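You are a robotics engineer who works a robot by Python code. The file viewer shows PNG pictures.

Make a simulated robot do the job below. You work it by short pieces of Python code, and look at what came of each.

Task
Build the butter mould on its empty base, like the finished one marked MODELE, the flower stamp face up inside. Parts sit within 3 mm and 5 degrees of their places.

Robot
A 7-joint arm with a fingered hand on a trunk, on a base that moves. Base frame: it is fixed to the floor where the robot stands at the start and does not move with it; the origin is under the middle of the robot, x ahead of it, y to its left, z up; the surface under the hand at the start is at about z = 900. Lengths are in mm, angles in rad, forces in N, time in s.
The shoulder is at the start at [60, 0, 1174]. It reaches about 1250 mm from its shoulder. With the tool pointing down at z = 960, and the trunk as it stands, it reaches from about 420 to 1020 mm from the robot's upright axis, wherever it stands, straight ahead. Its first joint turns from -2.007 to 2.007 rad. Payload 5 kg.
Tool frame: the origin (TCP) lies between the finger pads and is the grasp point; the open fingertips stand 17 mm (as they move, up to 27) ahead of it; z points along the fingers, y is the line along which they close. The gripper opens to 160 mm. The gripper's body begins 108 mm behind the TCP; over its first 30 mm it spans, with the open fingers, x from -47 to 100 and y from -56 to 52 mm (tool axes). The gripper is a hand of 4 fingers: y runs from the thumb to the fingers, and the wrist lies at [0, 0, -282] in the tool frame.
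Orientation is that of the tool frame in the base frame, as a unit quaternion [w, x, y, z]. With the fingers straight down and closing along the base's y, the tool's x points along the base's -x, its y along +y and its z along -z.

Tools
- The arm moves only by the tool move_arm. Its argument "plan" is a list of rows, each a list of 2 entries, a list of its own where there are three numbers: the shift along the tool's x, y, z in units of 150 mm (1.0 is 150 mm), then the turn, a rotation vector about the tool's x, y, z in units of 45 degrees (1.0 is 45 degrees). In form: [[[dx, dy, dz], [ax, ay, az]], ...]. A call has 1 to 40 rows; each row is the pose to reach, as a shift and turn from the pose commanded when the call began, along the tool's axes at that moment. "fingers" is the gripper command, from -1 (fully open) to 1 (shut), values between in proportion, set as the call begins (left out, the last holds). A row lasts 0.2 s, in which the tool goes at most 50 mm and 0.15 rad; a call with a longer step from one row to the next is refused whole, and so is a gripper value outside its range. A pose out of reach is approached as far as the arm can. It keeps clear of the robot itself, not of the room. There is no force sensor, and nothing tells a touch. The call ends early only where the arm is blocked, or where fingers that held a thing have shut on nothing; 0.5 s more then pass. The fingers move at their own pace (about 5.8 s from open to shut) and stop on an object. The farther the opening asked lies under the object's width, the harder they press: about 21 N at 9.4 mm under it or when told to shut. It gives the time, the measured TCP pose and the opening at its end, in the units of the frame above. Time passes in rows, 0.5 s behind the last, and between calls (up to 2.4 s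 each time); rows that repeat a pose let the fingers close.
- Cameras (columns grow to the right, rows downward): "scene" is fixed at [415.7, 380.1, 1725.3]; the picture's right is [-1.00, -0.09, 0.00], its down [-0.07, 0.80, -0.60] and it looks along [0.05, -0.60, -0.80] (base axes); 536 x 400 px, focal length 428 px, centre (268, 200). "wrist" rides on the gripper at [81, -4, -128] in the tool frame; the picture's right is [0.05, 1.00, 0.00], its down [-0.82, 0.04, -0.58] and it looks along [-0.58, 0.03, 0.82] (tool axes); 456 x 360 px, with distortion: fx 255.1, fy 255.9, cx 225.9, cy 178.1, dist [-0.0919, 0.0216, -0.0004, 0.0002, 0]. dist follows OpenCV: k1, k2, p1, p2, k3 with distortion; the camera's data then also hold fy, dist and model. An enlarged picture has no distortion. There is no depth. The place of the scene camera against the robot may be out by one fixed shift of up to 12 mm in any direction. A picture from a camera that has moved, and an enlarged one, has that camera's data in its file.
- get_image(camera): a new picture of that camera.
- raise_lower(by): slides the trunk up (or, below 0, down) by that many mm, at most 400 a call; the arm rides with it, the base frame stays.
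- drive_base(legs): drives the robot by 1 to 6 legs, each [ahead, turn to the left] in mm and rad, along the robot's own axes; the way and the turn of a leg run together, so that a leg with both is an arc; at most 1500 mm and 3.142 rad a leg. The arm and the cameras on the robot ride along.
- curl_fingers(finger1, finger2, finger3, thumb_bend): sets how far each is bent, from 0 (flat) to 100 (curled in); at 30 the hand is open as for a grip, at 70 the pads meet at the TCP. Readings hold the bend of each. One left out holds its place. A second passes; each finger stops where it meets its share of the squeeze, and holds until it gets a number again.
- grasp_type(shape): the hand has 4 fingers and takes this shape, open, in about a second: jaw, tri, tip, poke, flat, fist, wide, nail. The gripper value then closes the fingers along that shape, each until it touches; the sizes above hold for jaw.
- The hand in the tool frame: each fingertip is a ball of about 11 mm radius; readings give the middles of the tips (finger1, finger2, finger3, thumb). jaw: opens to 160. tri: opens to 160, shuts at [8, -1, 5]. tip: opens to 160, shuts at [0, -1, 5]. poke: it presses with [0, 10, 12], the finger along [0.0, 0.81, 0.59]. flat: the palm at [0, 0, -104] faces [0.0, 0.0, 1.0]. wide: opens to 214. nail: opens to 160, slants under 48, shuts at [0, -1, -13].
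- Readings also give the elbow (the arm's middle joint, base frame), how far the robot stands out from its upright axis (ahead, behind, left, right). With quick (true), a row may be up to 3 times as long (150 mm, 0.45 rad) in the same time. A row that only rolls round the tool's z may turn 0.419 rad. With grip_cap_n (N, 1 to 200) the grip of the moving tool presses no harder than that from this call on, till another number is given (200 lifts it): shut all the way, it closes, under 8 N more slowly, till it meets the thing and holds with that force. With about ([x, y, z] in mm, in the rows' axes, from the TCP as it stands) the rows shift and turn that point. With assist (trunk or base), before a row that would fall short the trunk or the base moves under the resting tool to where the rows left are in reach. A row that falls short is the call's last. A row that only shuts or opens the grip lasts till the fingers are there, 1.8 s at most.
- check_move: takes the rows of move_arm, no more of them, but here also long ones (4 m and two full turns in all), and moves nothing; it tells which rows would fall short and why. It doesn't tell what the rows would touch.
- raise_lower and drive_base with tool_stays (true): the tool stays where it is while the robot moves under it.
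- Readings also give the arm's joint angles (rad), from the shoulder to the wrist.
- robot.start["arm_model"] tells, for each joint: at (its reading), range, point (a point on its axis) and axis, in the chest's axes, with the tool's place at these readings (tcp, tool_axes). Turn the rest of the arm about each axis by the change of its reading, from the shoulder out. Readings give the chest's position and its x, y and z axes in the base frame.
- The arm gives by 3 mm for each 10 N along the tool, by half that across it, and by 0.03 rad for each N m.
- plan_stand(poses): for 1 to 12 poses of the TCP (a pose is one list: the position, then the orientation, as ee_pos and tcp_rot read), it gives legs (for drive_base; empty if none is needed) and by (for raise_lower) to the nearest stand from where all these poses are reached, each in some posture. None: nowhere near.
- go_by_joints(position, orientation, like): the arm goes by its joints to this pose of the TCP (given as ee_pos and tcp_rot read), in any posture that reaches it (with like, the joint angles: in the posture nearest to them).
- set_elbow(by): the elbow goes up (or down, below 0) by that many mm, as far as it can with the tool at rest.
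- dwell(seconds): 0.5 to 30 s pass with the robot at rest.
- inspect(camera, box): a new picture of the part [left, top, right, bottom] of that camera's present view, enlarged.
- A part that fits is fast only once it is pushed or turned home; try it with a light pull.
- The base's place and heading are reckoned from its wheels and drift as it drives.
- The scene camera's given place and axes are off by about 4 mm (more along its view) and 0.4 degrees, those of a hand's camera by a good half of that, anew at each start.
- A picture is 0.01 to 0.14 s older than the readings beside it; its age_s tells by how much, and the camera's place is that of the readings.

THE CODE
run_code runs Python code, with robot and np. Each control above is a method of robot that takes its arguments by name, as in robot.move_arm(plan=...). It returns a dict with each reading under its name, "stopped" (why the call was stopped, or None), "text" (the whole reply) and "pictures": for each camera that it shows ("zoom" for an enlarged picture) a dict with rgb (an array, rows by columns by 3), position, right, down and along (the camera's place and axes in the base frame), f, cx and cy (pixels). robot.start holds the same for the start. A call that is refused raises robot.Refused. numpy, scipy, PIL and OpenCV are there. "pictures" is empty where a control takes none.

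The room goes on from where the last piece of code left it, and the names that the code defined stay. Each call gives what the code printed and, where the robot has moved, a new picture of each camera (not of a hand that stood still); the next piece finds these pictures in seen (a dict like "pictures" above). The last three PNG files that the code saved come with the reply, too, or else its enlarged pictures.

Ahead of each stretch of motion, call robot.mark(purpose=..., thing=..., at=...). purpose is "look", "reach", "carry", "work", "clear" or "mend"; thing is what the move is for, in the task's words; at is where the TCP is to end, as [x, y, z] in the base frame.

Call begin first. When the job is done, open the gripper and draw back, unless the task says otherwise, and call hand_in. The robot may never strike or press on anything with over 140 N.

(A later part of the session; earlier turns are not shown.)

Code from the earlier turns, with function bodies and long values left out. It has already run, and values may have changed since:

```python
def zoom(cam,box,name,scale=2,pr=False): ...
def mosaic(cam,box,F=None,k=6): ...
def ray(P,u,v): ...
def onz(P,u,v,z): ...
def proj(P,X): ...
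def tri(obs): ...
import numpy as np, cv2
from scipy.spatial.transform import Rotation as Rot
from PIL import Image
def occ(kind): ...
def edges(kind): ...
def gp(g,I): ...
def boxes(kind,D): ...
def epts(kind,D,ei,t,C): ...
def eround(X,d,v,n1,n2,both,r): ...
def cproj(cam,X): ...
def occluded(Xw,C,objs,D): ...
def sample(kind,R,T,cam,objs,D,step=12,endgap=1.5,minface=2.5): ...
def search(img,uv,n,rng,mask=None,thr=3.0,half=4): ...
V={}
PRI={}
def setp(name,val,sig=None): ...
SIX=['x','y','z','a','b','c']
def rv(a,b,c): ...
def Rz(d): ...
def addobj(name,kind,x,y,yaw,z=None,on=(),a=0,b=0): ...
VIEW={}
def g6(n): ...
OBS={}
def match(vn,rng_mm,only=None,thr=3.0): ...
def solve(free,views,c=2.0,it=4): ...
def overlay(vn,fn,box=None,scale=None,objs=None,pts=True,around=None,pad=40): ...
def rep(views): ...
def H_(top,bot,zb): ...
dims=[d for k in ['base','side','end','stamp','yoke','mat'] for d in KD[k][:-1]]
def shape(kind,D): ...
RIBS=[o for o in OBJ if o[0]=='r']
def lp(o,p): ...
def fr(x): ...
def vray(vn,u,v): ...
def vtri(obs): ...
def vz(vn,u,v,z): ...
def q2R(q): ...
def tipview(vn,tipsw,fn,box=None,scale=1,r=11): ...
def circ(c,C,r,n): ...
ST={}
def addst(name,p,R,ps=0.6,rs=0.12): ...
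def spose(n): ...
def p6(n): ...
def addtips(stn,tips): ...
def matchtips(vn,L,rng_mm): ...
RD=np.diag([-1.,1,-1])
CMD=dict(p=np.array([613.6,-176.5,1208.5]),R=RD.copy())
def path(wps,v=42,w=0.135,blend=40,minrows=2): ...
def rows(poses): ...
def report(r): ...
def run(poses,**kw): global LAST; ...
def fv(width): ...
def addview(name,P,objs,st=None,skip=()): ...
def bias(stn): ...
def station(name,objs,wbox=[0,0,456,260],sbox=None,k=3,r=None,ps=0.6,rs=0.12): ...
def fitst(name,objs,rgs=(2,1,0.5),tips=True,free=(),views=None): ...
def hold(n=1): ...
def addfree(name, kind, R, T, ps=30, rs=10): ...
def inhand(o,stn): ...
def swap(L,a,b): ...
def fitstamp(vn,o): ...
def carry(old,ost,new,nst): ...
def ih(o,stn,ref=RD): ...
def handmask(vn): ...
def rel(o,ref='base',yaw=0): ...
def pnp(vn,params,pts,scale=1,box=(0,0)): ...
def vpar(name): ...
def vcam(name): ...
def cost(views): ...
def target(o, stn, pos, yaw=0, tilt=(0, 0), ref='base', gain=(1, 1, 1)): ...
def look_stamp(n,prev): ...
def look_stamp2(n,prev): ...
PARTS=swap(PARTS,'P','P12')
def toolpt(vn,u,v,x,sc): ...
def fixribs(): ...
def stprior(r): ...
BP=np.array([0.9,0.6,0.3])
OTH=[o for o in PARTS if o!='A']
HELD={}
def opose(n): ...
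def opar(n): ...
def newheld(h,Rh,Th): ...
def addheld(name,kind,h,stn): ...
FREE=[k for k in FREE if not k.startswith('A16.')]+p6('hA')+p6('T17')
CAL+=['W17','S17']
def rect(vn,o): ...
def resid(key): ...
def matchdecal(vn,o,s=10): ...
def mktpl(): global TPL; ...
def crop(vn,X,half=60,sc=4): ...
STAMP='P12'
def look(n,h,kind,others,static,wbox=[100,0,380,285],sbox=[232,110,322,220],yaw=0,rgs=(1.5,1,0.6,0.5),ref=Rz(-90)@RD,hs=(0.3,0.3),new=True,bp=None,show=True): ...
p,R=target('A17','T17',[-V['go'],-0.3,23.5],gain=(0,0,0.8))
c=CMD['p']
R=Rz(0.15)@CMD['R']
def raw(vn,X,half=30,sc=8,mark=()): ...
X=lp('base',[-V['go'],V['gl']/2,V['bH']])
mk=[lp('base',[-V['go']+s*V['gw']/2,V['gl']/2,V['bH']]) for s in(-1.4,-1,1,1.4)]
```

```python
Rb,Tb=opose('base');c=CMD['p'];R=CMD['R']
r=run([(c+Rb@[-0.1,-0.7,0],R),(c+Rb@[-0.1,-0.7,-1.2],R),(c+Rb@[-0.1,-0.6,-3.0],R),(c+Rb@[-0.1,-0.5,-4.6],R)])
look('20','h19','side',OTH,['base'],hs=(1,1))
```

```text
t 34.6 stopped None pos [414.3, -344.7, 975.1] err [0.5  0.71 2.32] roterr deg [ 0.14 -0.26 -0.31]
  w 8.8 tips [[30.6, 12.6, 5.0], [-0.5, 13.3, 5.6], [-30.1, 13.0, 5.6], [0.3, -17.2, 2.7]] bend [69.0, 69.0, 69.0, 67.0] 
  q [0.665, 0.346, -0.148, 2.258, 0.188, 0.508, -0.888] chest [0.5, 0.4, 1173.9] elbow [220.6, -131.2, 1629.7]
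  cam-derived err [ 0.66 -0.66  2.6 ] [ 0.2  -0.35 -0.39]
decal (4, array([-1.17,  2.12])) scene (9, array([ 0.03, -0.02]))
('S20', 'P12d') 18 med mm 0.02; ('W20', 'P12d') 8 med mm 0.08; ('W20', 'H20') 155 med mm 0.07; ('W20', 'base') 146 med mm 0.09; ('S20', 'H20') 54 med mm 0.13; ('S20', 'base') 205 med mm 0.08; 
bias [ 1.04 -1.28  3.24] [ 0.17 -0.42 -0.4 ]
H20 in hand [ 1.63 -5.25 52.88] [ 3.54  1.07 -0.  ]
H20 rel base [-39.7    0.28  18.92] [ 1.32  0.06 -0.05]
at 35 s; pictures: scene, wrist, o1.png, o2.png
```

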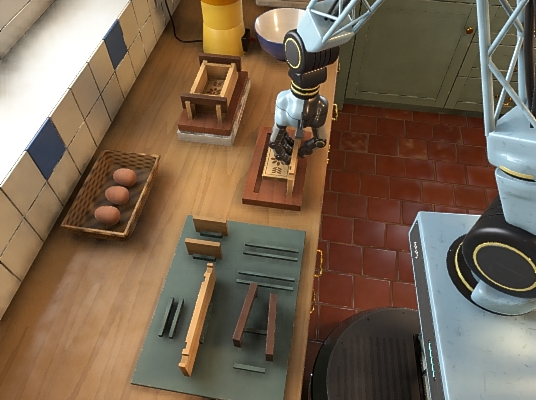

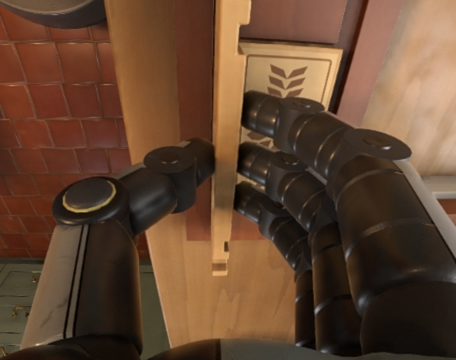

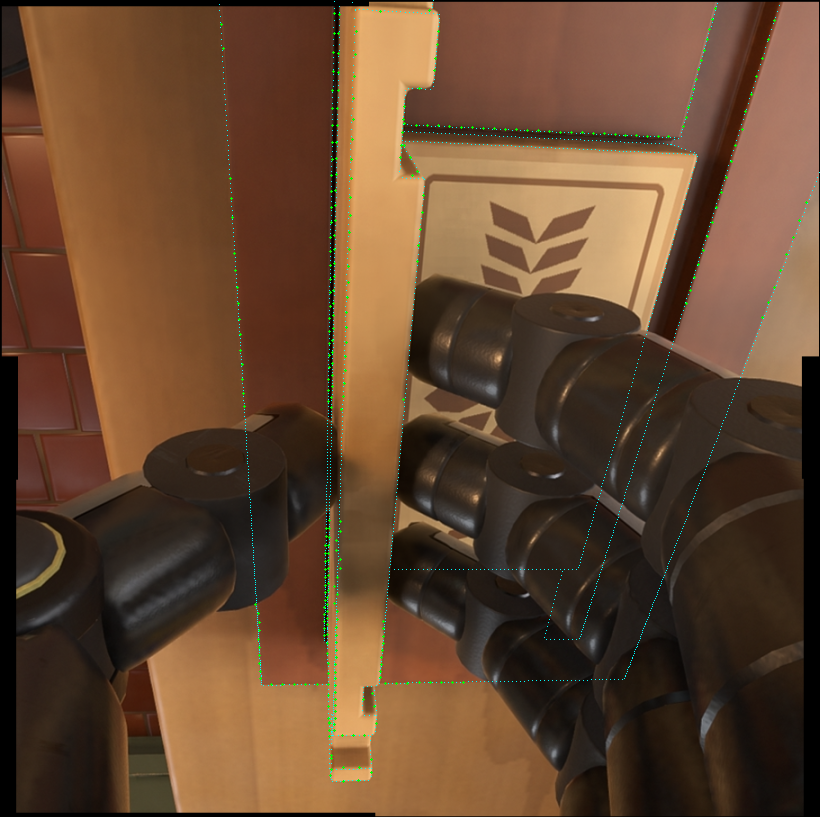

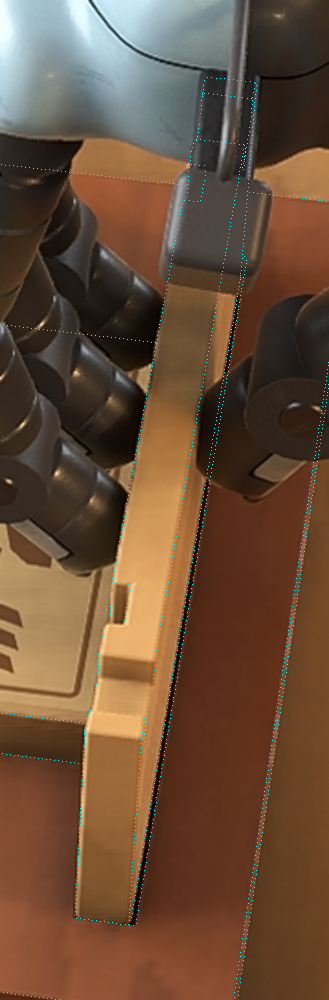

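```python
c=CMD['p'];R=CMD['R']
r=run([(c+Rb@[0,-0.2,2.4],R),(c+Rb@[-0.4,-1.2,2.6],R),(c+Rb@[-0.4,-1.9,2.6],R),(c+Rb@[-0.4,-1.6,1.2],R),(c+Rb@[-0.4,-0.6,0],R)])
look('21','h19','side',OTH,['base'],hs=(1,1))
```

```text
t 35.8 stopped None pos [413.6, -344.8, 973.3] err [0.24 1.17 0.52] roterr deg [-0.02 -0.26 -0.24]
  w 8.7 tips [[30.6, 12.6, 5.0], [-0.5, 13.3, 5.6], [-30.1, 13.0, 5.6], [0.1, -17.7, 4.4]] bend [69.0, 69.0, 69.0, 67.0] 
  q [0.665, 0.349, -0.148, 2.26, 0.187, 0.501, -0.89] chest [0.6, 0.5, 1173.8] elbow [222.2, -134.7, 1627.9]
  cam-derived err [-0.16 -0.28  1.75] [ 0.02 -0.27 -0.34]
decal (4, array([-0.94,  1.9 ])) scene (9, array([ 0.03, -0.02]))
('S21', 'P12d') 18 med mm 0.02; ('W21', 'P12d') 8 med mm 0.07; ('W21', 'H21') 158 med mm 0.05; ('W21', 'base') 147 med mm 0.09; ('S21', 'H21') 54 med mm 0.12; ('S21', 'base') 207 med mm 0.12; 
bias [ 1.16 -1.27  1.29] [ 0.01 -0.3  -0.35]
H21 in hand [ 1.08 -5.22 52.91] [ 3.5   0.09 -0.15]
H21 rel base [-40.05  -1.01  16.94] [0.17 0.14 0.11]
at 36 s; pictures: scene, wrist, o1.png, o2.png
```

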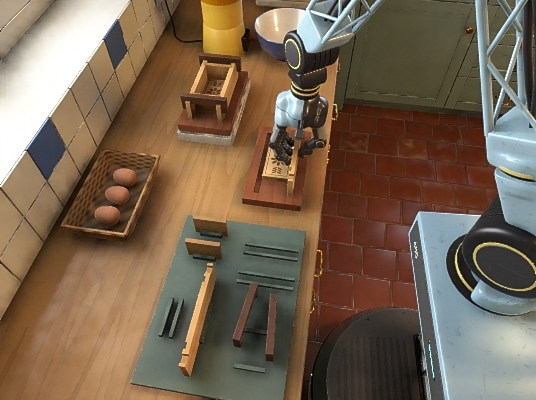

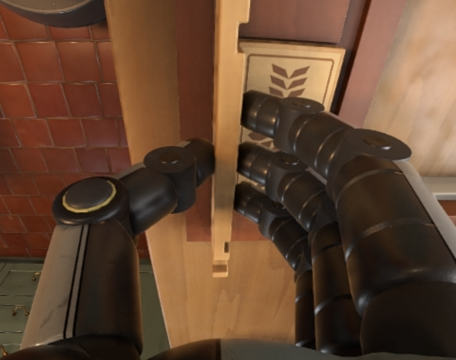

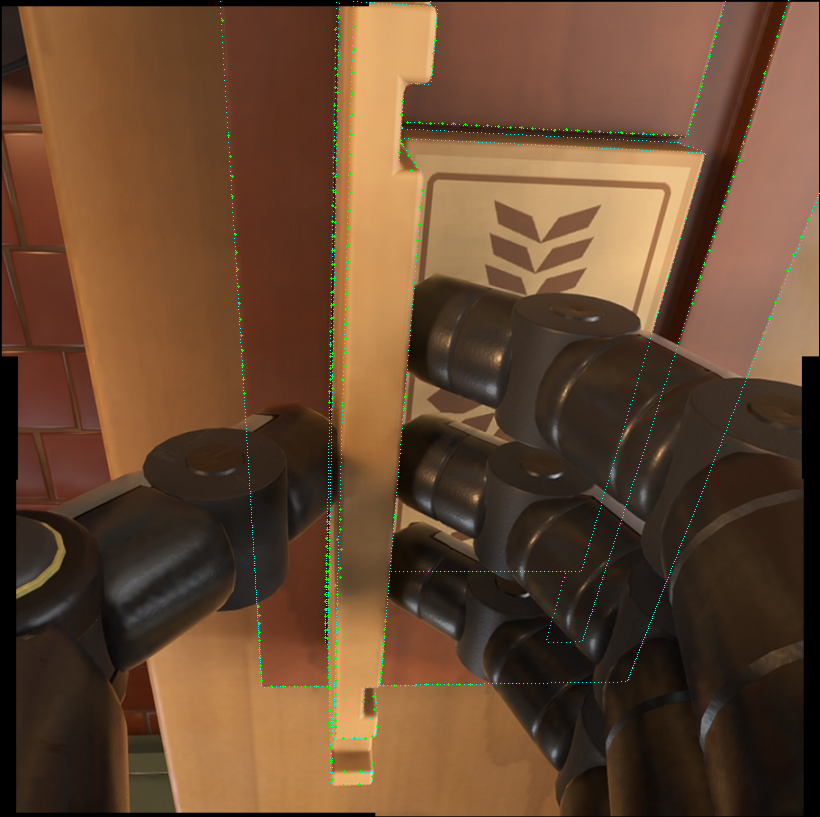

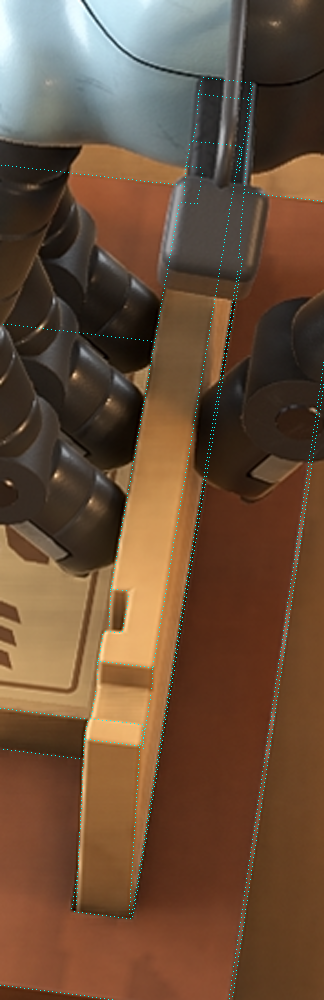

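```python
c=CMD['p'];R=CMD['R']
robot.mark(purpose='clear',thing='first long side',at=(c+[0,0,50]).round(1).tolist())
r=run(hold(1),fingers=fv(32))
r=run(path([(c+[0,0,50],R,25)]))
RA2,TA2=opose('H21');addfree('A2','side',RA2,TA2);PARTS=swap(PARTS,'A','A2')
station('22',PARTS+RIBS,wbox=[100,0,380,285],sbox=[232,110,322,220],ps=1.0);handmask('W22');handmask('S22')
def lookst(n,static,free,rgs=(1.5,1,0.6,0.5)):
    print('decal',matchdecal('W'+n,STAMP,20),'scene',matchdecal('S'+n,STAMP,20));solve(p6('T'+n),['W'+n],c=50)
    for rg in (1.5,1,0.6): match('W'+n,rg,static);matchdecal('W'+n,STAMP);solve(p6('T'+n),['W'+n])
    for rg in rgs:
        for v in('W'+n,'S'+n): match(v,rg,free);match(v,min(rg,0.6),static)
        sd=solve(p6('T'+n)+sum([p6(o) for o in free],[]),['W'+n,'S'+n])
    rep(['W'+n,'S'+n]);print('bias',*bias('T'+n))
lookst('22',['base'],['A2']);rel('A2');overlay('S22','o1.png',pts=False)
```

```text
t 37.2 stopped None pos [413.2, -344.0, 971.8] err [-0.16  1.97 -0.98] roterr deg [-0.02 -0.26 -0.24]
  w 32.4 tips [[30.0, 26.2, 6.7], [0.1, 26.3, 5.7], [-29.8, 26.3, 7.2], [0.3, -28.3, 3.8]] bend [62.0, 62.0, 62.0, 61.0] 
  q [0.665, 0.351, -0.148, 2.26, 0.188, 0.499, -0.89] chest [0.7, 0.4, 1173.8] elbow [221.2, -134.9, 1626.2]
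t 38.3 stopped None pos [413.6, -345.3, 1024.2] err [0.24 0.67 1.42] roterr deg [-0.02 -0.26 -0.24]
  w 32.4 tips [[29.7, 26.5, 7.0], [0.5, 27.0, 5.9], [-29.8, 26.3, 7.2], [0.3, -28.3, 3.8]] bend [62.0, 62.0, 62.0, 61.0] 
  q [0.641, 0.262, -0.173, 2.234, 0.145, 0.613, -0.846] chest [0.6, 0.5, 1173.8] elbow [189.7, -110.2, 1642.9]
  cam-derived err [-0.8   0.3   1.49] [ 0.07 -0.21 -0.38]
decal (10, array([-1.08,  1.32])) scene (18, array([ 0.01, -0.01]))
('S22', 'P12d') 36 med mm 0.02; ('W22', 'P12d') 24 med mm 0.04; ('W22', 'A2') 184 med mm 0.09; ('W22', 'base') 170 med mm 0.15; ('S22', 'A2') 91 med mm 0.11; ('S22', 'base') 233 med mm 0.12; 
bias [ 1.09 -0.55  1.99] [ 0.04 -0.29 -0.35]
A2 rel base [-40.21  -1.02  16.43] [-0.01  0.1   0.23]
at 38 s; pictures: scene, wrist, o1.png
```

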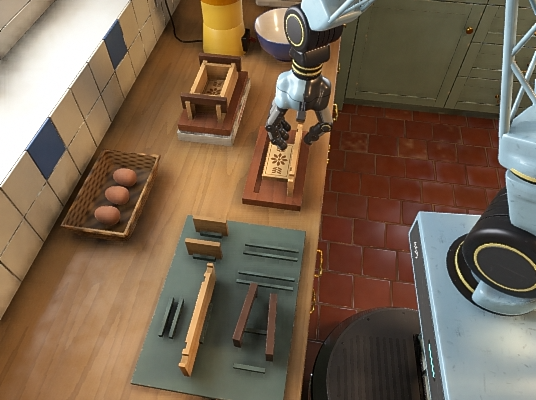

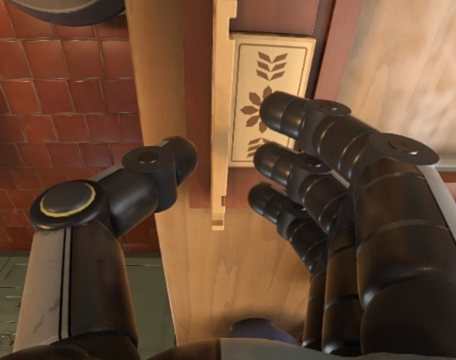

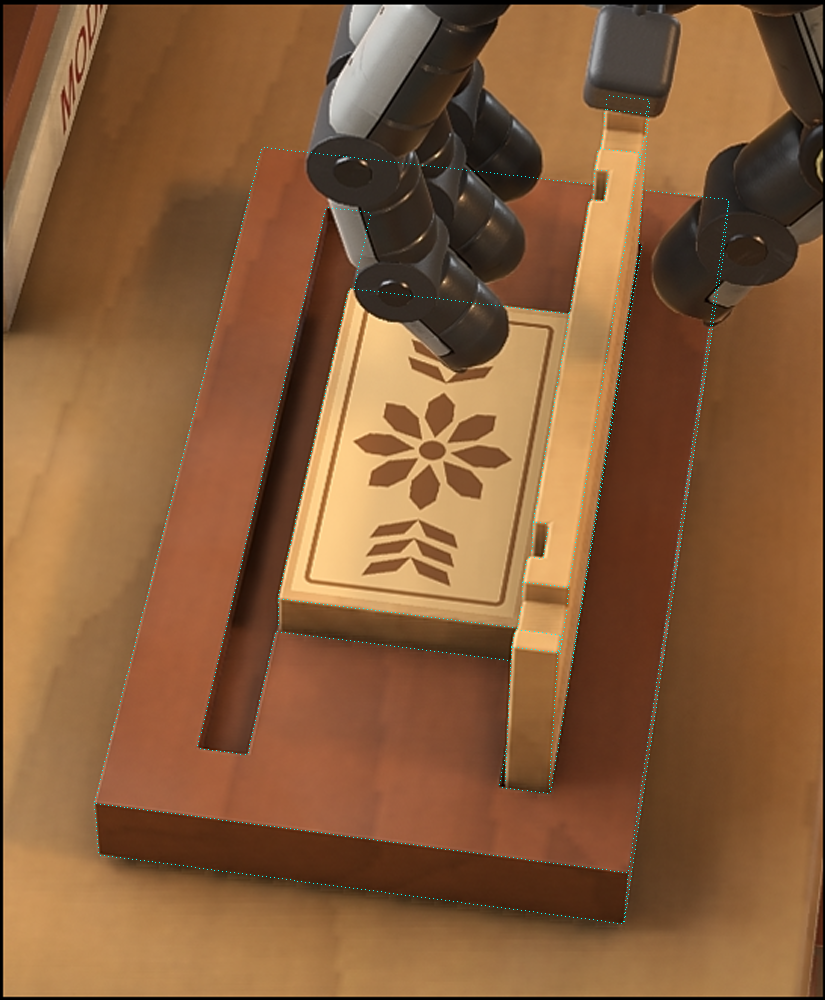

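```python
RB,TB=opose('B')
Rg=RB@Rz(-90)@RD@rv(-3.3,0,0)
gB=TB+[0,0,V['sh']-14]-Rg@np.array([0,-1.9,5.2])
robot.mark(purpose='reach',thing='second long side',at=gB.round(1).tolist())
b=np.array([1.3,-0.2,0.2])
ps=path([(CMD['p']+[30,80,14],CMD['R']),(gB-b+[0,-5,62],Rg),(gB-b+[0,0,20],Rg,25),(gB-b,Rg,14)])
print(len(ps),robot.check_move(plan=rows(ps))['text'])
r=run(ps)
station('23',PARTS+RIBS,wbox=[100,0,380,285]);handmask('W23')
fitst('23',['B','mat','E2','Y1'],rgs=(3,2,1,0.6),tips=False)
print((np.array([opose(n)[1] for n in ST['T23']['tips']])-TB)@RB);overlay('W23','o1.png',scale=0.8)
```

```text
16 every row is in reach
fingertips at the last pose, as now bent (base frame): [[606.0, 103.0, 958.0], [604.0, 73.0, 959.0], [601.0, 43.0, 957.0], [548.0, 77.0, 957.0]]
t 41.7 stopped None pos [576.5, 75.9, 963.7] err [0.19 1.83 1.37] roterr deg [-0.03  0.06  0.08]
  w 32.4 tips [[29.7, 26.5, 7.0], [0.5, 27.0, 5.9], [-29.8, 26.3, 7.2], [0.3, -28.3, 3.8]] bend [62.0, 62.0, 62.0, 61.0] 
  q [-0.124, 0.396, 0.031, 2.206, -0.052, 0.485, 0.274] chest [0.7, 0.6, 1173.8] elbow [290.2, 32.5, 1616.5]
  cam-derived err [0.2  1.18 1.86] [0.05 0.05 0.08]
('W23', 'B') 212 med mm 0.12; ('W23', 'E2') 28 med mm 0.15; ('W23', 'Y1') 16 med mm 0.09; ('W23', 'mat') 17 med mm 0.25; 
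st [ 0.37  0.35  1.43  0.07  0.02 -0.06] bias [1.02 1.27 2.19] [0.1  0.07 0.03]
[[ 28.04  31.16  49.68]
 [ 28.5    1.96  50.76]
 [ 27.88 -28.34  49.38]
 [-26.84   1.74  49.75]]
at 42 s; pictures: scene, wrist, o1.png
```

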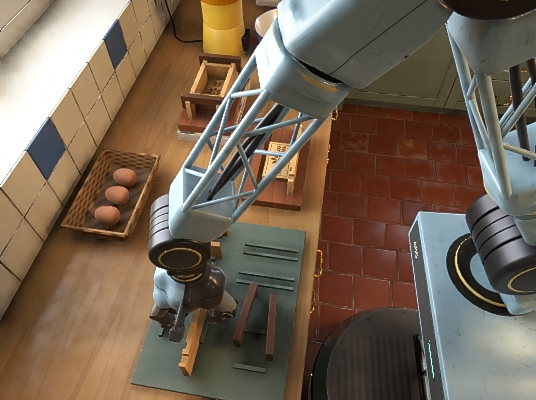

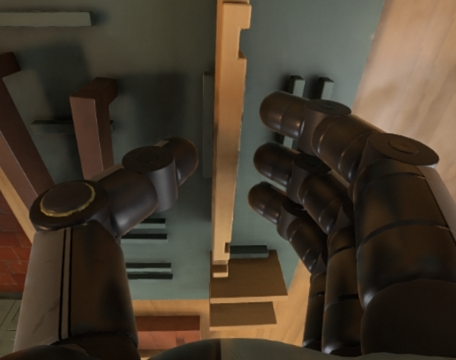

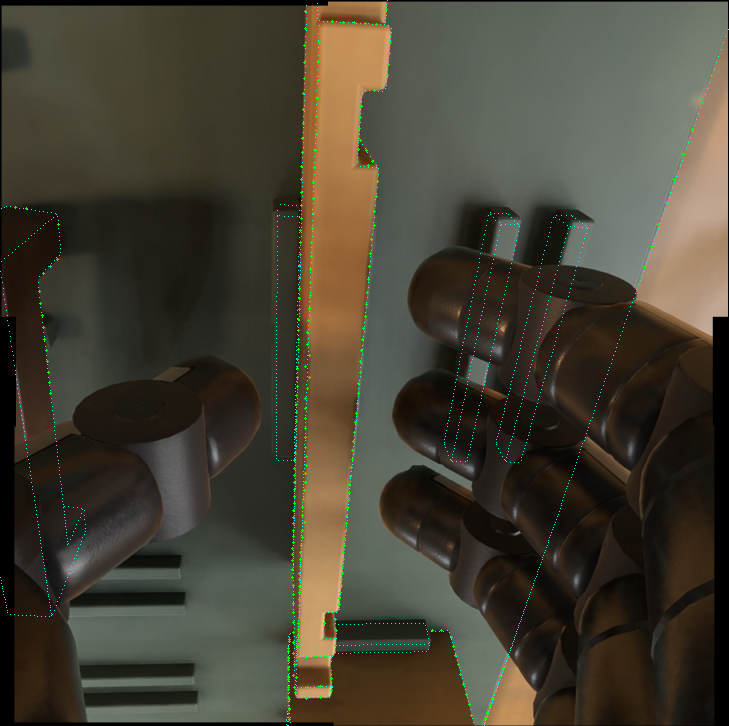

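```python
r=run(hold(1),fingers=1)
addfree('B24','side',RB,TB)
for k,s in dict(z=0.08,a=0.04,y=0.1).items(): PRI['B24.'+k]=(V['B24.'+k]+(0.05 if k=='z' else 0),s)
station('24',swap(PARTS,'B','B24')+RIBS,wbox=[100,0,380,285],sbox=[150,250,240,385],ps=1.0);handmask('W24');handmask('S24')
for k in SIX: V['T24.'+k]=V['T23.'+k]
fitst('24',['B24','mat','E2','Y1'],rgs=(2,1,0.6,0.5),tips=False,free=p6('B24'));rel('B24','B')
R_,T_=opose('B24');print((np.array([opose(n)[1] for n in ST['T24']['tips']])-T_)@R_);ih('B24','T24',Rz(-90)@RD)
overlay('W24','o1.png',scale=0.8)
Rb,Tb=opose('base');Rh,Th=inhand('B24','T24');newheld('hB',Rh,Th)
Rt=Rb@rv(1.0,0,0)@Rz(180)@Rh.T;pt=Tb+Rb@[V['go']+0.3,1.0,V['bH']+24]-Rt@Th-BP
c=CMD['p'];R=CMD['R']
ps=path([(c+[0,0,18],R,12),(c+[0,0,92],R,34),(c+[-30,-130,112],Rz(-60)@R),(c+[-58,-280,112],Rz(-125)@R),(pt+[0,0,60],Rt),(pt,Rt,24)],w=0.145)
print(len(ps),robot.check_move(plan=rows(ps))['text']);print(np.array([x[1] for x in rows(ps)])[-8:])
```

```text
t 43.7 stopped None pos [576.8, 75.8, 964.2] err [0.49 1.73 1.87] roterr deg [ 0.04 -0.03  0.08]
  w 4.7 tips [[29.6, 11.1, 7.4], [-0.1, 10.4, 5.8], [-30.1, 10.8, 6.6], [0.1, -20.0, 5.0]] bend [70.0, 70.0, 70.0, 67.0] 
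  q [-0.124, 0.394, 0.031, 2.206, -0.052, 0.483, 0.274] chest [0.8, 0.6, 1173.8] elbow [290.2, 32.5, 1616.5]
  cam-derived err [-0.42  1.23  3.06] [0.12 0.05 0.02]
('W24', 'B24') 58 med mm 0.14; ('W24', 'E2') 10 med mm 0.15; ('W24', 'Y1') 19 med mm 0.04; ('W24', 'mat') 12 med mm 0.55; ('S24', 'B24') 25 med mm 0.17; ('S24', 'Y1') 15 med mm 0.04; 
st [ 0.21 -0.04  0.52 -0.01 -0.14  0.04] bias [0.81 0.87 1.58] [ 0.09 -0.11  0.07]
B24 rel B [-1.28 -0.03  0.08] [ 0.  -0.4 -0.9]
[[ 13.64  30.9   47.67]
 [ 13.36   1.19  49.18]
 [ 14.32 -28.8   48.35]
 [-17.04   0.87  48.39]]
B24 in hand [-1.15 -5.53 54.21] [ 3.   -0.12  0.98]
30 every row is in reach
fingertips at the last pose, as now bent (base frame): [[476.0, -381.0, 998.0], [478.0, -351.0, 1000.0], [480.0, -321.0, 999.0], [508.0, -353.0, 999.0]]
[[ 0.01 -0.19  3.34]
 [ 0.02 -0.2   3.52]
 [ 0.02 -0.21  3.7 ]
 [ 0.03 -0.21  3.87]
 [ 0.03 -0.22  3.96]
 [ 0.03 -0.22  3.97]
 [ 0.03 -0.22  3.97]
 [ 0.03 -0.22  3.97]]
at 44 s; pictures: scene, wrist, o1.png
```

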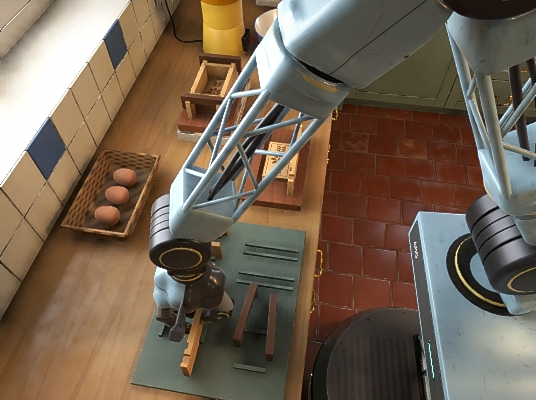

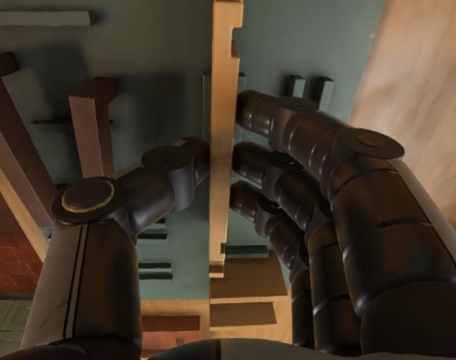

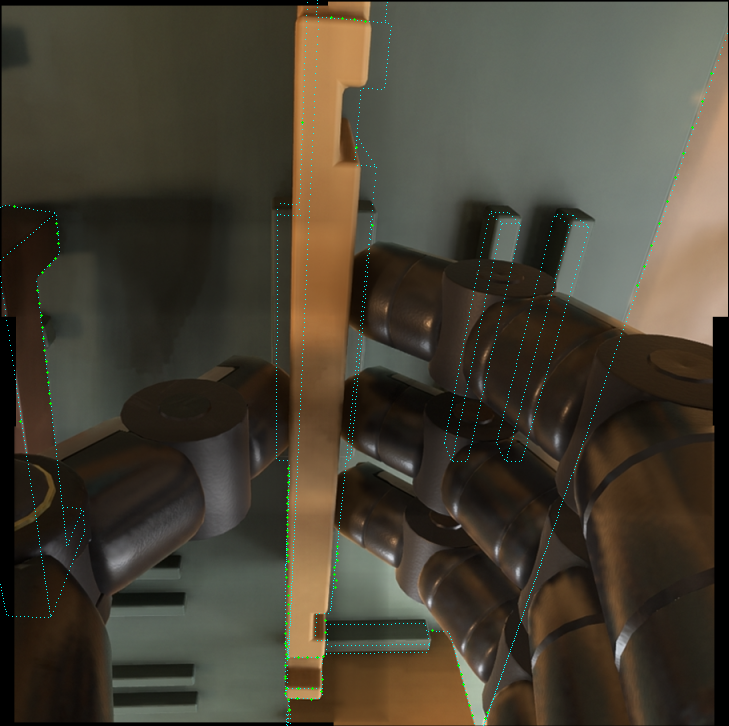

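```python
V['B24.b']=-3.0;V['B24.x']=V['B.x']-0.2;V['B24.c']=V['B.c'];V['B24.a']=-0.23
PRI['B24.z']=(TB[2]+0.35,0.2);PRI['B24.a']=(-0.23,0.06)
fitst('24',['B24','mat','E2','Y1'],rgs=(1.5,1,0.6,0.5),tips=False,free=p6('B24'));rel('B24','B')
R_,T_=opose('B24');print((np.array([opose(n)[1] for n in ST['T24']['tips']])-T_)@R_);ih('B24','T24',Rz(-90)@RD)
overlay('W24','o1.png',scale=0.9);overlay('S24','o2.png')
```

```text
('W24', 'B24') 106 med mm 0.08; ('W24', 'E2') 11 med mm 0.15; ('W24', 'Y1') 19 med mm 0.06; ('W24', 'mat') 12 med mm 0.04; ('S24', 'B24') 61 med mm 0.08; ('S24', 'Y1') 15 med mm 0.04; 
st [ 0.33 -0.01  0.97  0.04 -0.15 -0.01] bias [0.93 0.9  2.03] [ 0.13 -0.11  0.03]
B24 rel B [-0.12  0.03  0.5 ] [-0.02 -3.14 -0.  ]
[[ 15.37  30.64  47.05]
 [ 14.67   0.93  48.57]
 [ 15.08 -29.07  47.68]
 [-15.73   1.12  49.23]]
B24 in hand [-1.17 -4.49 54.29] [ 0.26 -0.17  0.02]
at 44 s; pictures: o1.png, o2.png
```

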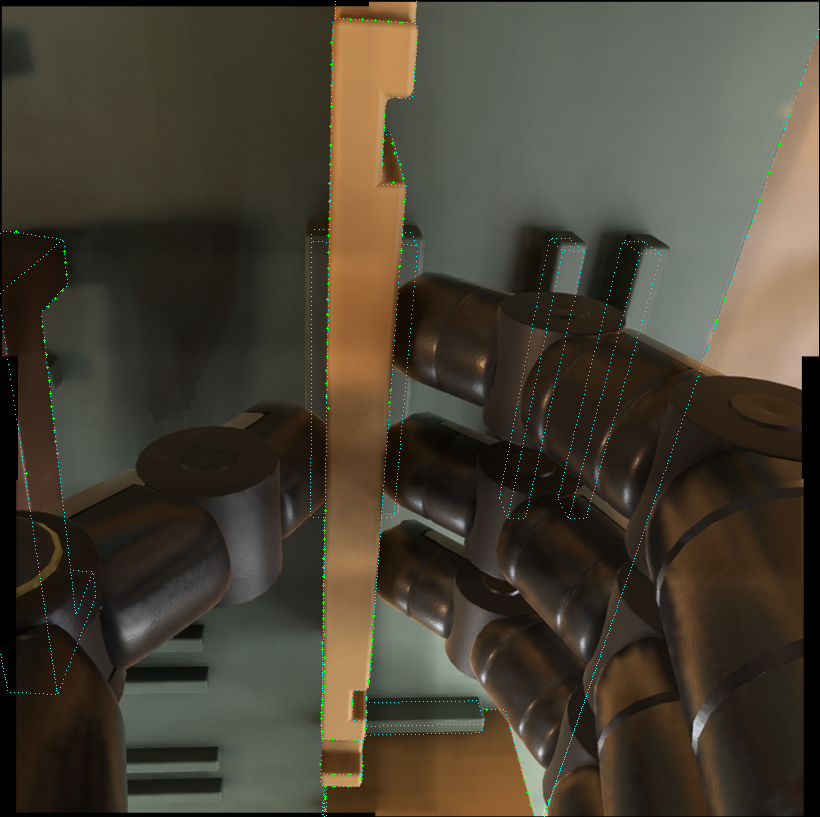

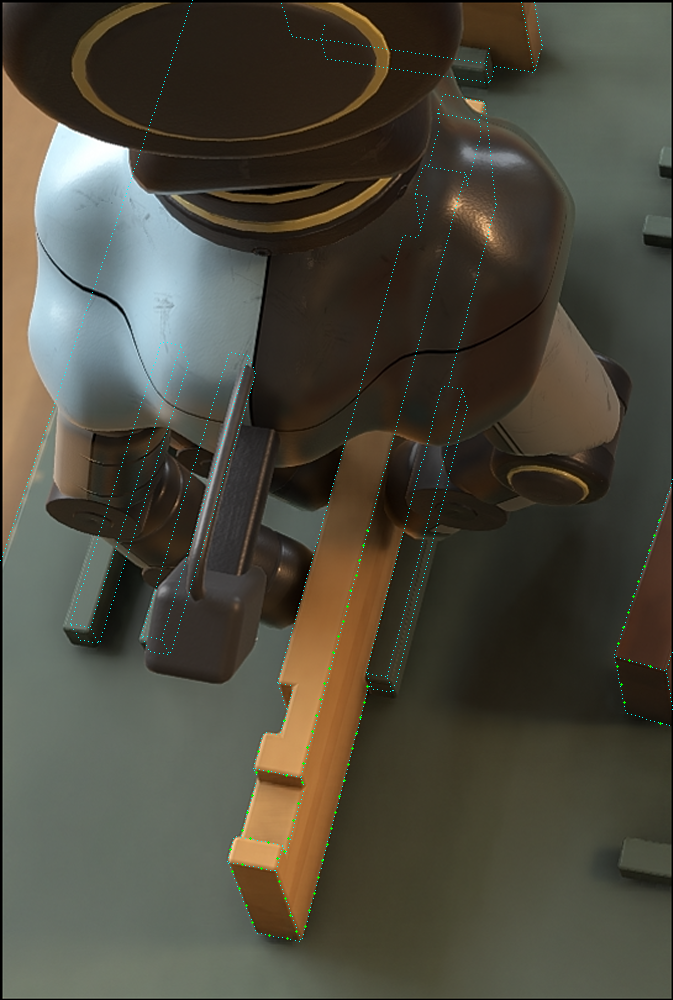

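```python
def rows(poses):
    out=[];prev=np.zeros(3)
    for p,R in poses:
        v=Rot.from_matrix(CMD['R'].T@R).as_rotvec();n=np.linalg.norm(v)
        if n>2 and v@prev<0: v=v/n*(n-2*np.pi)
        prev=v;out.append([(CMD['R'].T@(p-CMD['p'])/150).tolist(),(v/(np.pi/4)).tolist()])
    return out
BP=np.array([0.8,0.6,1.0])
Rh,Th=inhand('B24','T24');newheld('hB',Rh,Th)
Rt=Rb@rv(1.0,0,0)@Rz(180)@Rh.T;pt=Tb+Rb@[V['go']+0.3,1.0,V['bH']+26]-Rt@Th-BP
robot.mark(purpose='carry',thing='second long side',at=(pt-[0,0,32]).round(1).tolist())
c=CMD['p'];R=CMD['R']
ps=path([(c+[0,0,18],R,12),(c+[0,0,92],R,34),(c+[-30,-130,112],Rz(-60)@R),(c+[-58,-280,112],Rz(-125)@R),(pt+[0,0,60],Rt),(pt,Rt,24)],w=0.145)
t=robot.check_move(plan=rows(ps))['text'];print(len(ps),t);assert 'every row' in t
r=run(ps)
OTH=[o for o in PARTS if o!='B']
look('25','hB','side',OTH,['base','A2'],yaw=180,hs=(2,2),rgs=(3,2,1,0.6,0.5),wbox=[100,0,456,285])
```

```text
30 every row is in reach
fingertips at the last pose, as now bent (base frame): [[475.0, -380.0, 999.0], [477.0, -351.0, 1000.0], [479.0, -321.0, 1000.0], [507.0, -353.0, 1001.0]]
t 50.2 stopped None pos [489.3, -351.6, 1006.5] err [1.56 0.8  0.51] roterr deg [-0.02  0.26  0.3 ]
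  w 4.6 tips [[29.6, 11.1, 7.4], [-0.1, 10.4, 5.8], [-30.1, 10.8, 6.6], [-0.5, -18.6, 4.1]] bend [69.0, 70.0, 69.0, 67.0] 
  q [0.182, 0.468, -0.616, 2.059, 0.405, 0.747, 2.161] chest [0.6, 0.5, 1173.8] elbow [310.8, -70.3, 1603.8]
  cam-derived err [2.14 1.19 1.38] [-0.03  0.03  0.15]
decal (8, array([1.17, 1.61])) scene (18, array([0.01, 0.01]))
('S25', 'P12d') 36 med mm 0.03; ('W25', 'P12d') 16 med mm 0.03; ('W25', 'H25') 140 med mm 0.05; ('W25', 'base') 73 med mm 0.06; ('W25', 'A2') 70 med mm 0.15; ('S25', 'H25') 82 med mm 0.10; ('S25', 'base') 215 med mm 0.14; ('S25', 'A2') 110 med mm 0.12; 
bias [-0.27 -0.63 -0.37] [0.18 0.24 0.28]
H25 in hand [-0.79 -7.2  53.96] [3.4  0.18 0.04]
H25 rel base [41.94 -0.5  47.61] [ 0.83 -2.88  0.22]
at 50 s; pictures: scene, wrist, o1.png, o2.png
```

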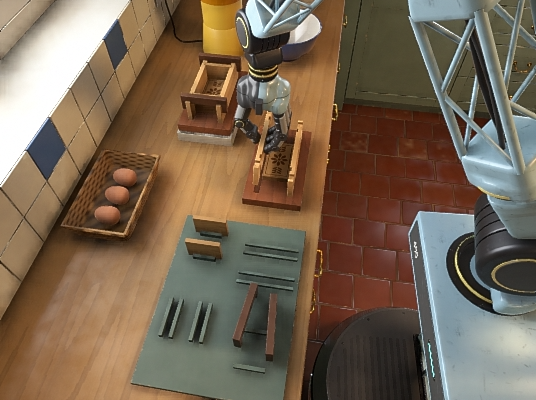

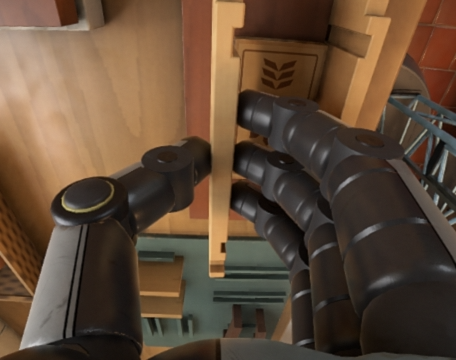

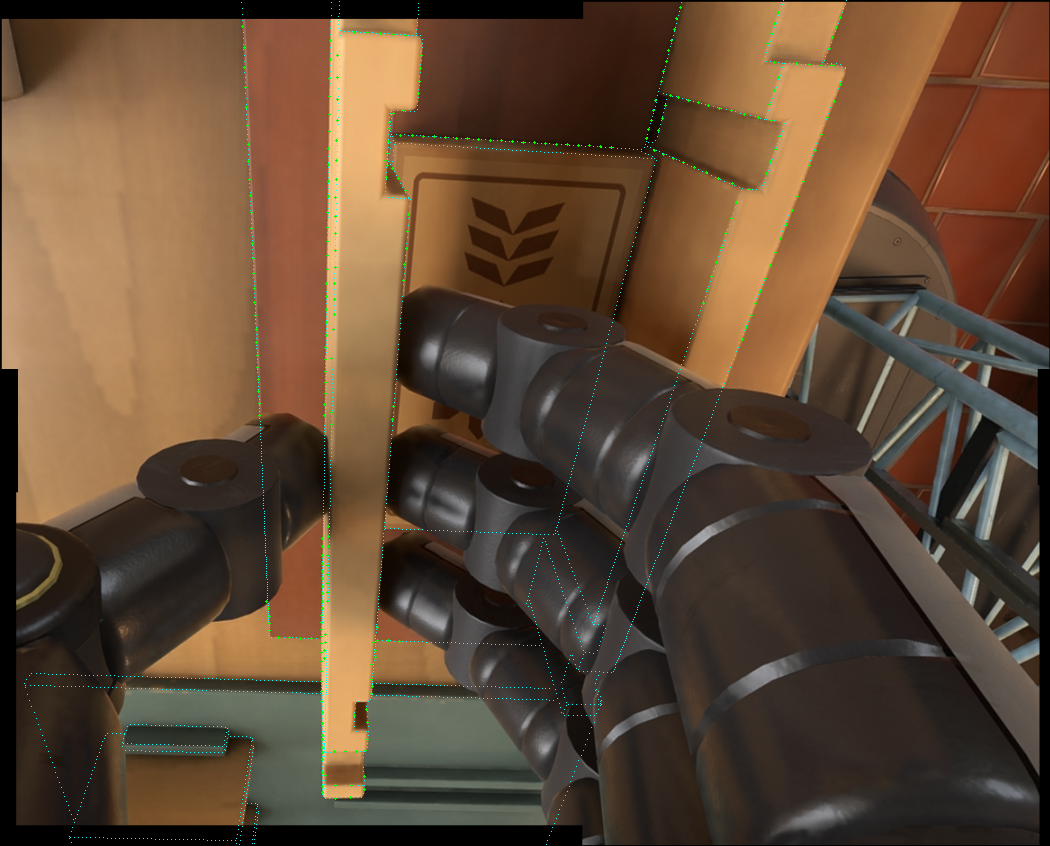

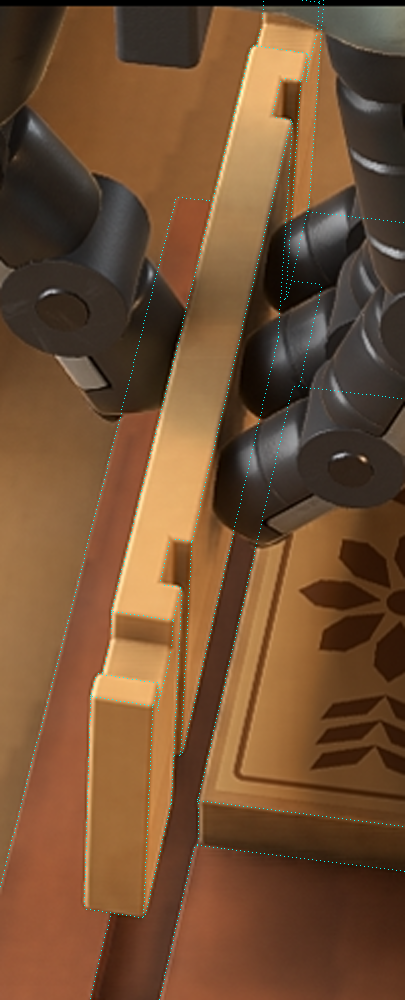

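```python
CAL+=['W22','S22','W25','S25'];FREE+=['dz']+p6('T22')+p6('A2')+p6('T25')+p6('h25')
for k in p6('T22')[:3]+p6('T25')[:3]: PRI[k]=(0,0.8)
for k in 'ab': PRI['A2.'+k]=(0,0.05)
for rg in [0.6,0.5]:
    sd=solve(FREE,CAL,it=5)
    for v in('W22','S22','W25','S25'): match(v,rg,['base','A2','H25'])
print({k:round(float(V[k]),2) for k in dims+['dz']},g6('M'),g6('S'),V['zb'],V['zt']);rel('A2');rel('P12');rel('H25',yaw=180);print(bias('T25'))
p1,R1=target('H25','T25',[V['go']+0.6,0.8,41],yaw=180,tilt=(1.0,0),gain=(1,1,1))
p2,R2=target('H25','T25',[V['go']+0.4,0.8,V['bH']+5],yaw=180,tilt=(1.0,0),gain=(1,1,1))
r=run(path([(p1,R1,4),(p2,R2,6)]))
look('26','h25','side',OTH,['base','A2'],yaw=180,hs=(0.5,0.5),wbox=[100,0,456,285])
```

```text
{'go': 40.12, 'gw': 13.33, 'bW': 140.16, 'bL': 250.33, 'gl': 205.53, 'rl': 119.86, 'bH': 22.67, 'gd': 6.0, 'rd': 3.09, 'st': 12.06, 'vd': 4.0, 'v0': 60.07, 'v1': 71.49, 'n0': 80.6, 'n1': 95.89, 'sl': 204.65, 'sh': 61.8, 'nd': 7.87, 'ew': 74.39, 'et': 10.05, 'eh': 55.91, 'pw': 66.1, 'pl': 118.23, 'ph': 14.76, 'yl': 117.8, 'yi': 95.09, 'yt': 13.81, 'yh': 42.46, 'yb': 22.0, 'mW': 280.39, 'mL': 379.14, 'mH': 7.85, 'dz': 0.43} [-1.94 -1.51  2.14 -0.25 -0.    0.23] [-1.66 -1.86  5.14  0.26 -0.18  0.14] 903.9534920837674 901.6052042998507
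A2 rel base [-40.22  -0.9   16.63] [-0.    0.02  0.21]
P12 rel base [-0.02 -0.66 19.79] [ 0.01 -0.01 -0.01]
H25 rel base [41.9  -0.49 47.79] [ 0.76 -2.9   0.2 ]
(array([-0.32, -0.44, -0.28]), array([0.08, 0.17, 0.25]))
t 51.9 stopped None pos [489.1, -351.4, 985.4] err [-0.08  0.03 -0.73] roterr deg [ 0.02 -0.12 -0.08]
  w 4.6 tips [[29.6, 11.1, 7.4], [-0.1, 10.4, 5.8], [-30.1, 10.8, 6.6], [-0.5, -18.6, 4.1]] bend [69.0, 70.0, 69.0, 67.0] 
  q [0.178, 0.522, -0.614, 2.039, 0.403, 0.761, 2.182] chest [0.7, 0.4, 1173.8] elbow [328.7, -76.9, 1589.2]
  cam-derived err [1.37 0.26 0.17] [-0.03 -0.12 -0.19]
decal (6, array([1.11, 0.99])) scene (14, array([ 0.01, -0.01]))
('S26', 'P12d') 28 med mm 0.02; ('W26', 'P12d') 8 med mm 0.03; ('W26', 'H26') 144 med mm 0.06; ('W26', 'base') 113 med mm 0.07; ('W26', 'A2') 77 med mm 0.12; ('S26', 'H26') 78 med mm 0.09; ('S26', 'base') 213 med mm 0.15; ('S26', 'A2') 109 med mm 0.09; 
bias [-0.88 -0.19 -0.53] [ 0.08 -0.14 -0.07]
H26 in hand [-0.57 -7.21 53.63] [3.37 0.34 0.08]
H26 rel base [40.31  0.78 27.73] [ 0.82 -0.34 -0.33]
at 52 s; pictures: scene, wrist, o1.png, o2.png
```

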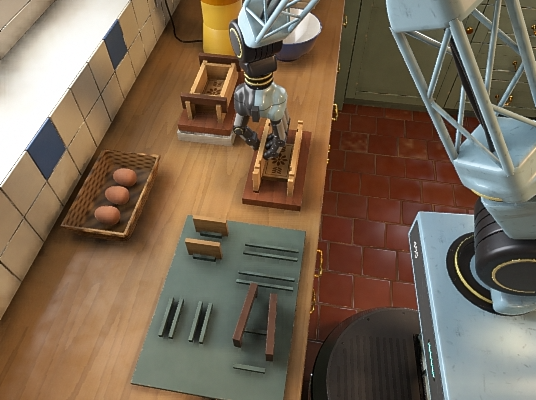

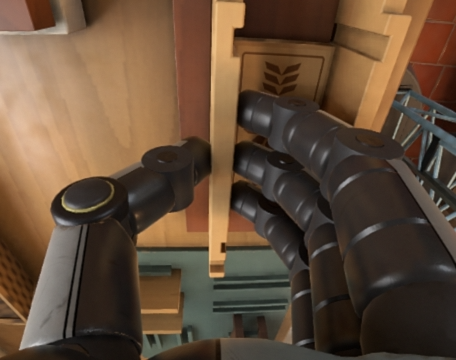

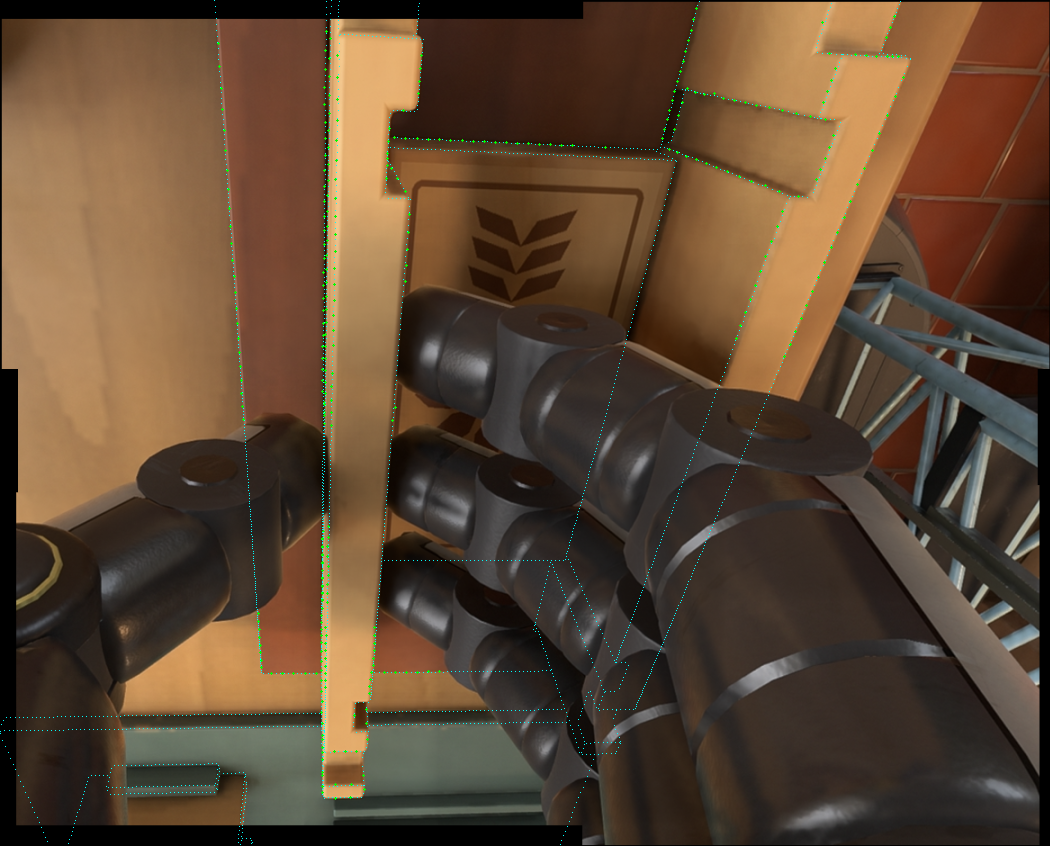

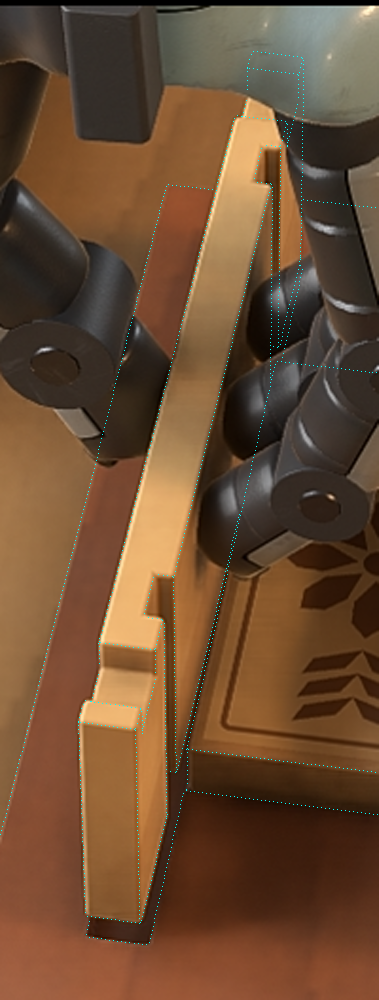

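```python
p,R=target('H26','T26',[V['go']+0.05,0.7,22.5],yaw=180,gain=(0,0,1))
r=run([(p+[0,0,4],R),(p+[0,0,2],R),(p,R)])
look('27','h26','side',OTH,['base','A2'],yaw=180,hs=(0.5,0.5),wbox=[100,0,456,285],show=False)
X=lp('base',[V['go'],V['gl']/2,V['bH']]);mk=[lp('base',[V['go']+s*V['gw']/2,V['gl']/2,V['bH']]) for s in(-1.4,-1,1,1.4)]
Image.fromarray(np.hstack([raw(v,X,28,9,mk) for v in('S26','S27')])).save('o1.png')
```

```text
t 52.7 stopped None pos [488.6, -349.8, 979.3] err [-0.45  1.73 -1.6 ] roterr deg [ 0.03 -0.13  0.16]
  w 4.6 tips [[29.6, 11.1, 7.4], [-0.1, 10.4, 5.8], [-30.1, 10.8, 6.6], [-0.5, -18.6, 4.1]] bend [69.0, 70.0, 69.0, 67.0] 
  q [0.183, 0.529, -0.607, 2.042, 0.408, 0.75, 2.169] chest [0.7, 0.5, 1173.8] elbow [331.5, -74.3, 1587.0]
  cam-derived err [1.44 1.57 0.53] [-0.01 -0.19  0.01]
decal (5, array([1.23, 0.95])) scene (13, array([ 0.02, -0.01]))
('S27', 'P12d') 26 med mm 0.02; ('W27', 'P12d') 8 med mm 0.04; ('W27', 'H27') 147 med mm 0.05; ('W27', 'base') 123 med mm 0.10; ('W27', 'A2') 77 med mm 0.11; ('S27', 'H27') 71 med mm 0.07; ('S27', 'base') 213 med mm 0.15; ('S27', 'A2') 109 med mm 0.10; 
bias [-0.81  0.27  0.02] [ 0.05 -0.15  0.13]
H27 in hand [-0.46 -7.2  53.54] [3.37 0.36 0.07]
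H27 rel base [40.21  1.03 23.14] [ 0.77 -0.34  0.2 ]
at 53 s; pictures: scene, wrist, o1.png
```

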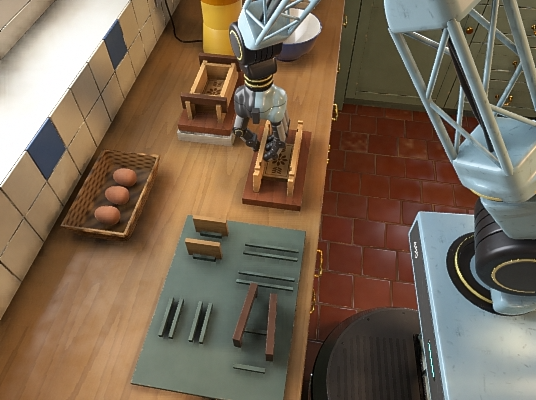

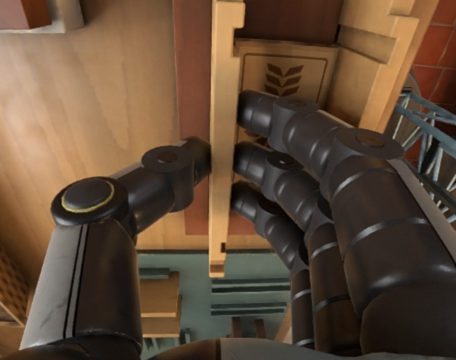

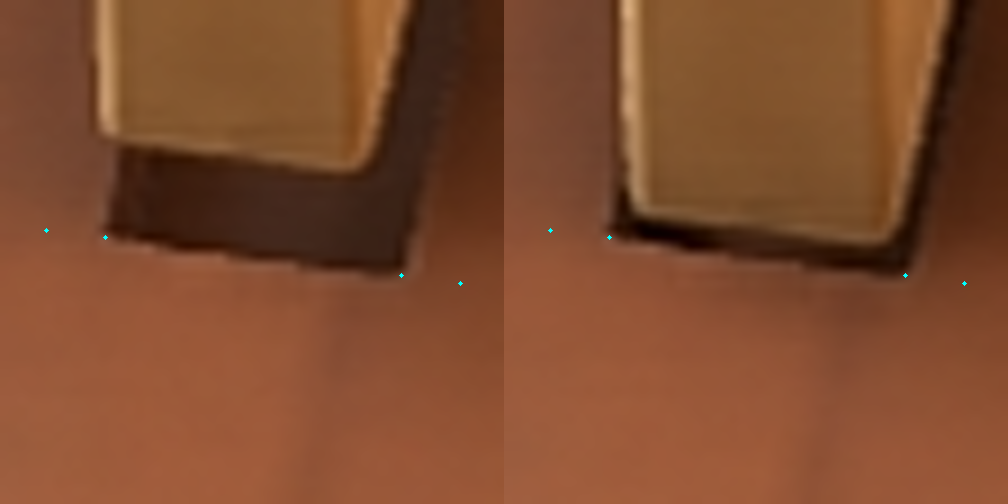

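```python
T_=lambda y,z,t:target('H27','T27',[V['go']+0.1,y,z],yaw=180.1,tilt=(t,0),gain=(1,0,1))
r=run([T_(0.9,22.1,0.77),T_(-1.2,22.1,0.77),T_(-1.3,21.6,0.77),T_(-1.2,19.6,0.77),T_(-1.0,17.8,0.35),T_(-0.9,16.1,0)])
look('28','h27','side',OTH,['base','A2'],yaw=180,hs=(1,1),wbox=[100,0,456,285])
```

```text
t 54.1 stopped None pos [489.8, -352.2, 974.5] err [0.83 0.53 0.62] roterr deg [ 0.31 -0.33  0.27]
  w 4.6 tips [[29.6, 11.1, 7.4], [-0.1, 10.4, 5.8], [-30.1, 10.8, 6.6], [-0.5, -18.6, 4.1]] bend [70.0, 70.0, 69.0, 67.0] 
  q [0.182, 0.538, -0.606, 2.046, 0.412, 0.735, 2.169] chest [0.8, 0.5, 1173.8] elbow [337.6, -77.0, 1584.1]
  cam-derived err [2.87 0.1  2.27] [ 0.22 -0.2   0.05]
decal (5, array([1.65, 0.02])) scene (11, array([ 0.01, -0.01]))
('S28', 'P12d') 22 med mm 0.02; ('W28', 'P12d') 10 med mm 0.02; ('W28', 'H28') 143 med mm 0.05; ('W28', 'base') 123 med mm 0.08; ('W28', 'A2') 80 med mm 0.10; ('S28', 'H28') 66 med mm 0.07; ('S28', 'base') 210 med mm 0.15; ('S28', 'A2') 108 med mm 0.09; 
bias [-0.33  0.36  1.94] [ 0.37 -0.26  0.14]
H28 in hand [-0.2  -7.03 53.49] [3.18 0.51 0.19]
H28 rel base [40.63 -0.72 18.09] [ 0.16 -0.24 -0.01]
at 54 s; pictures: scene, wrist, o1.png, o2.png
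```

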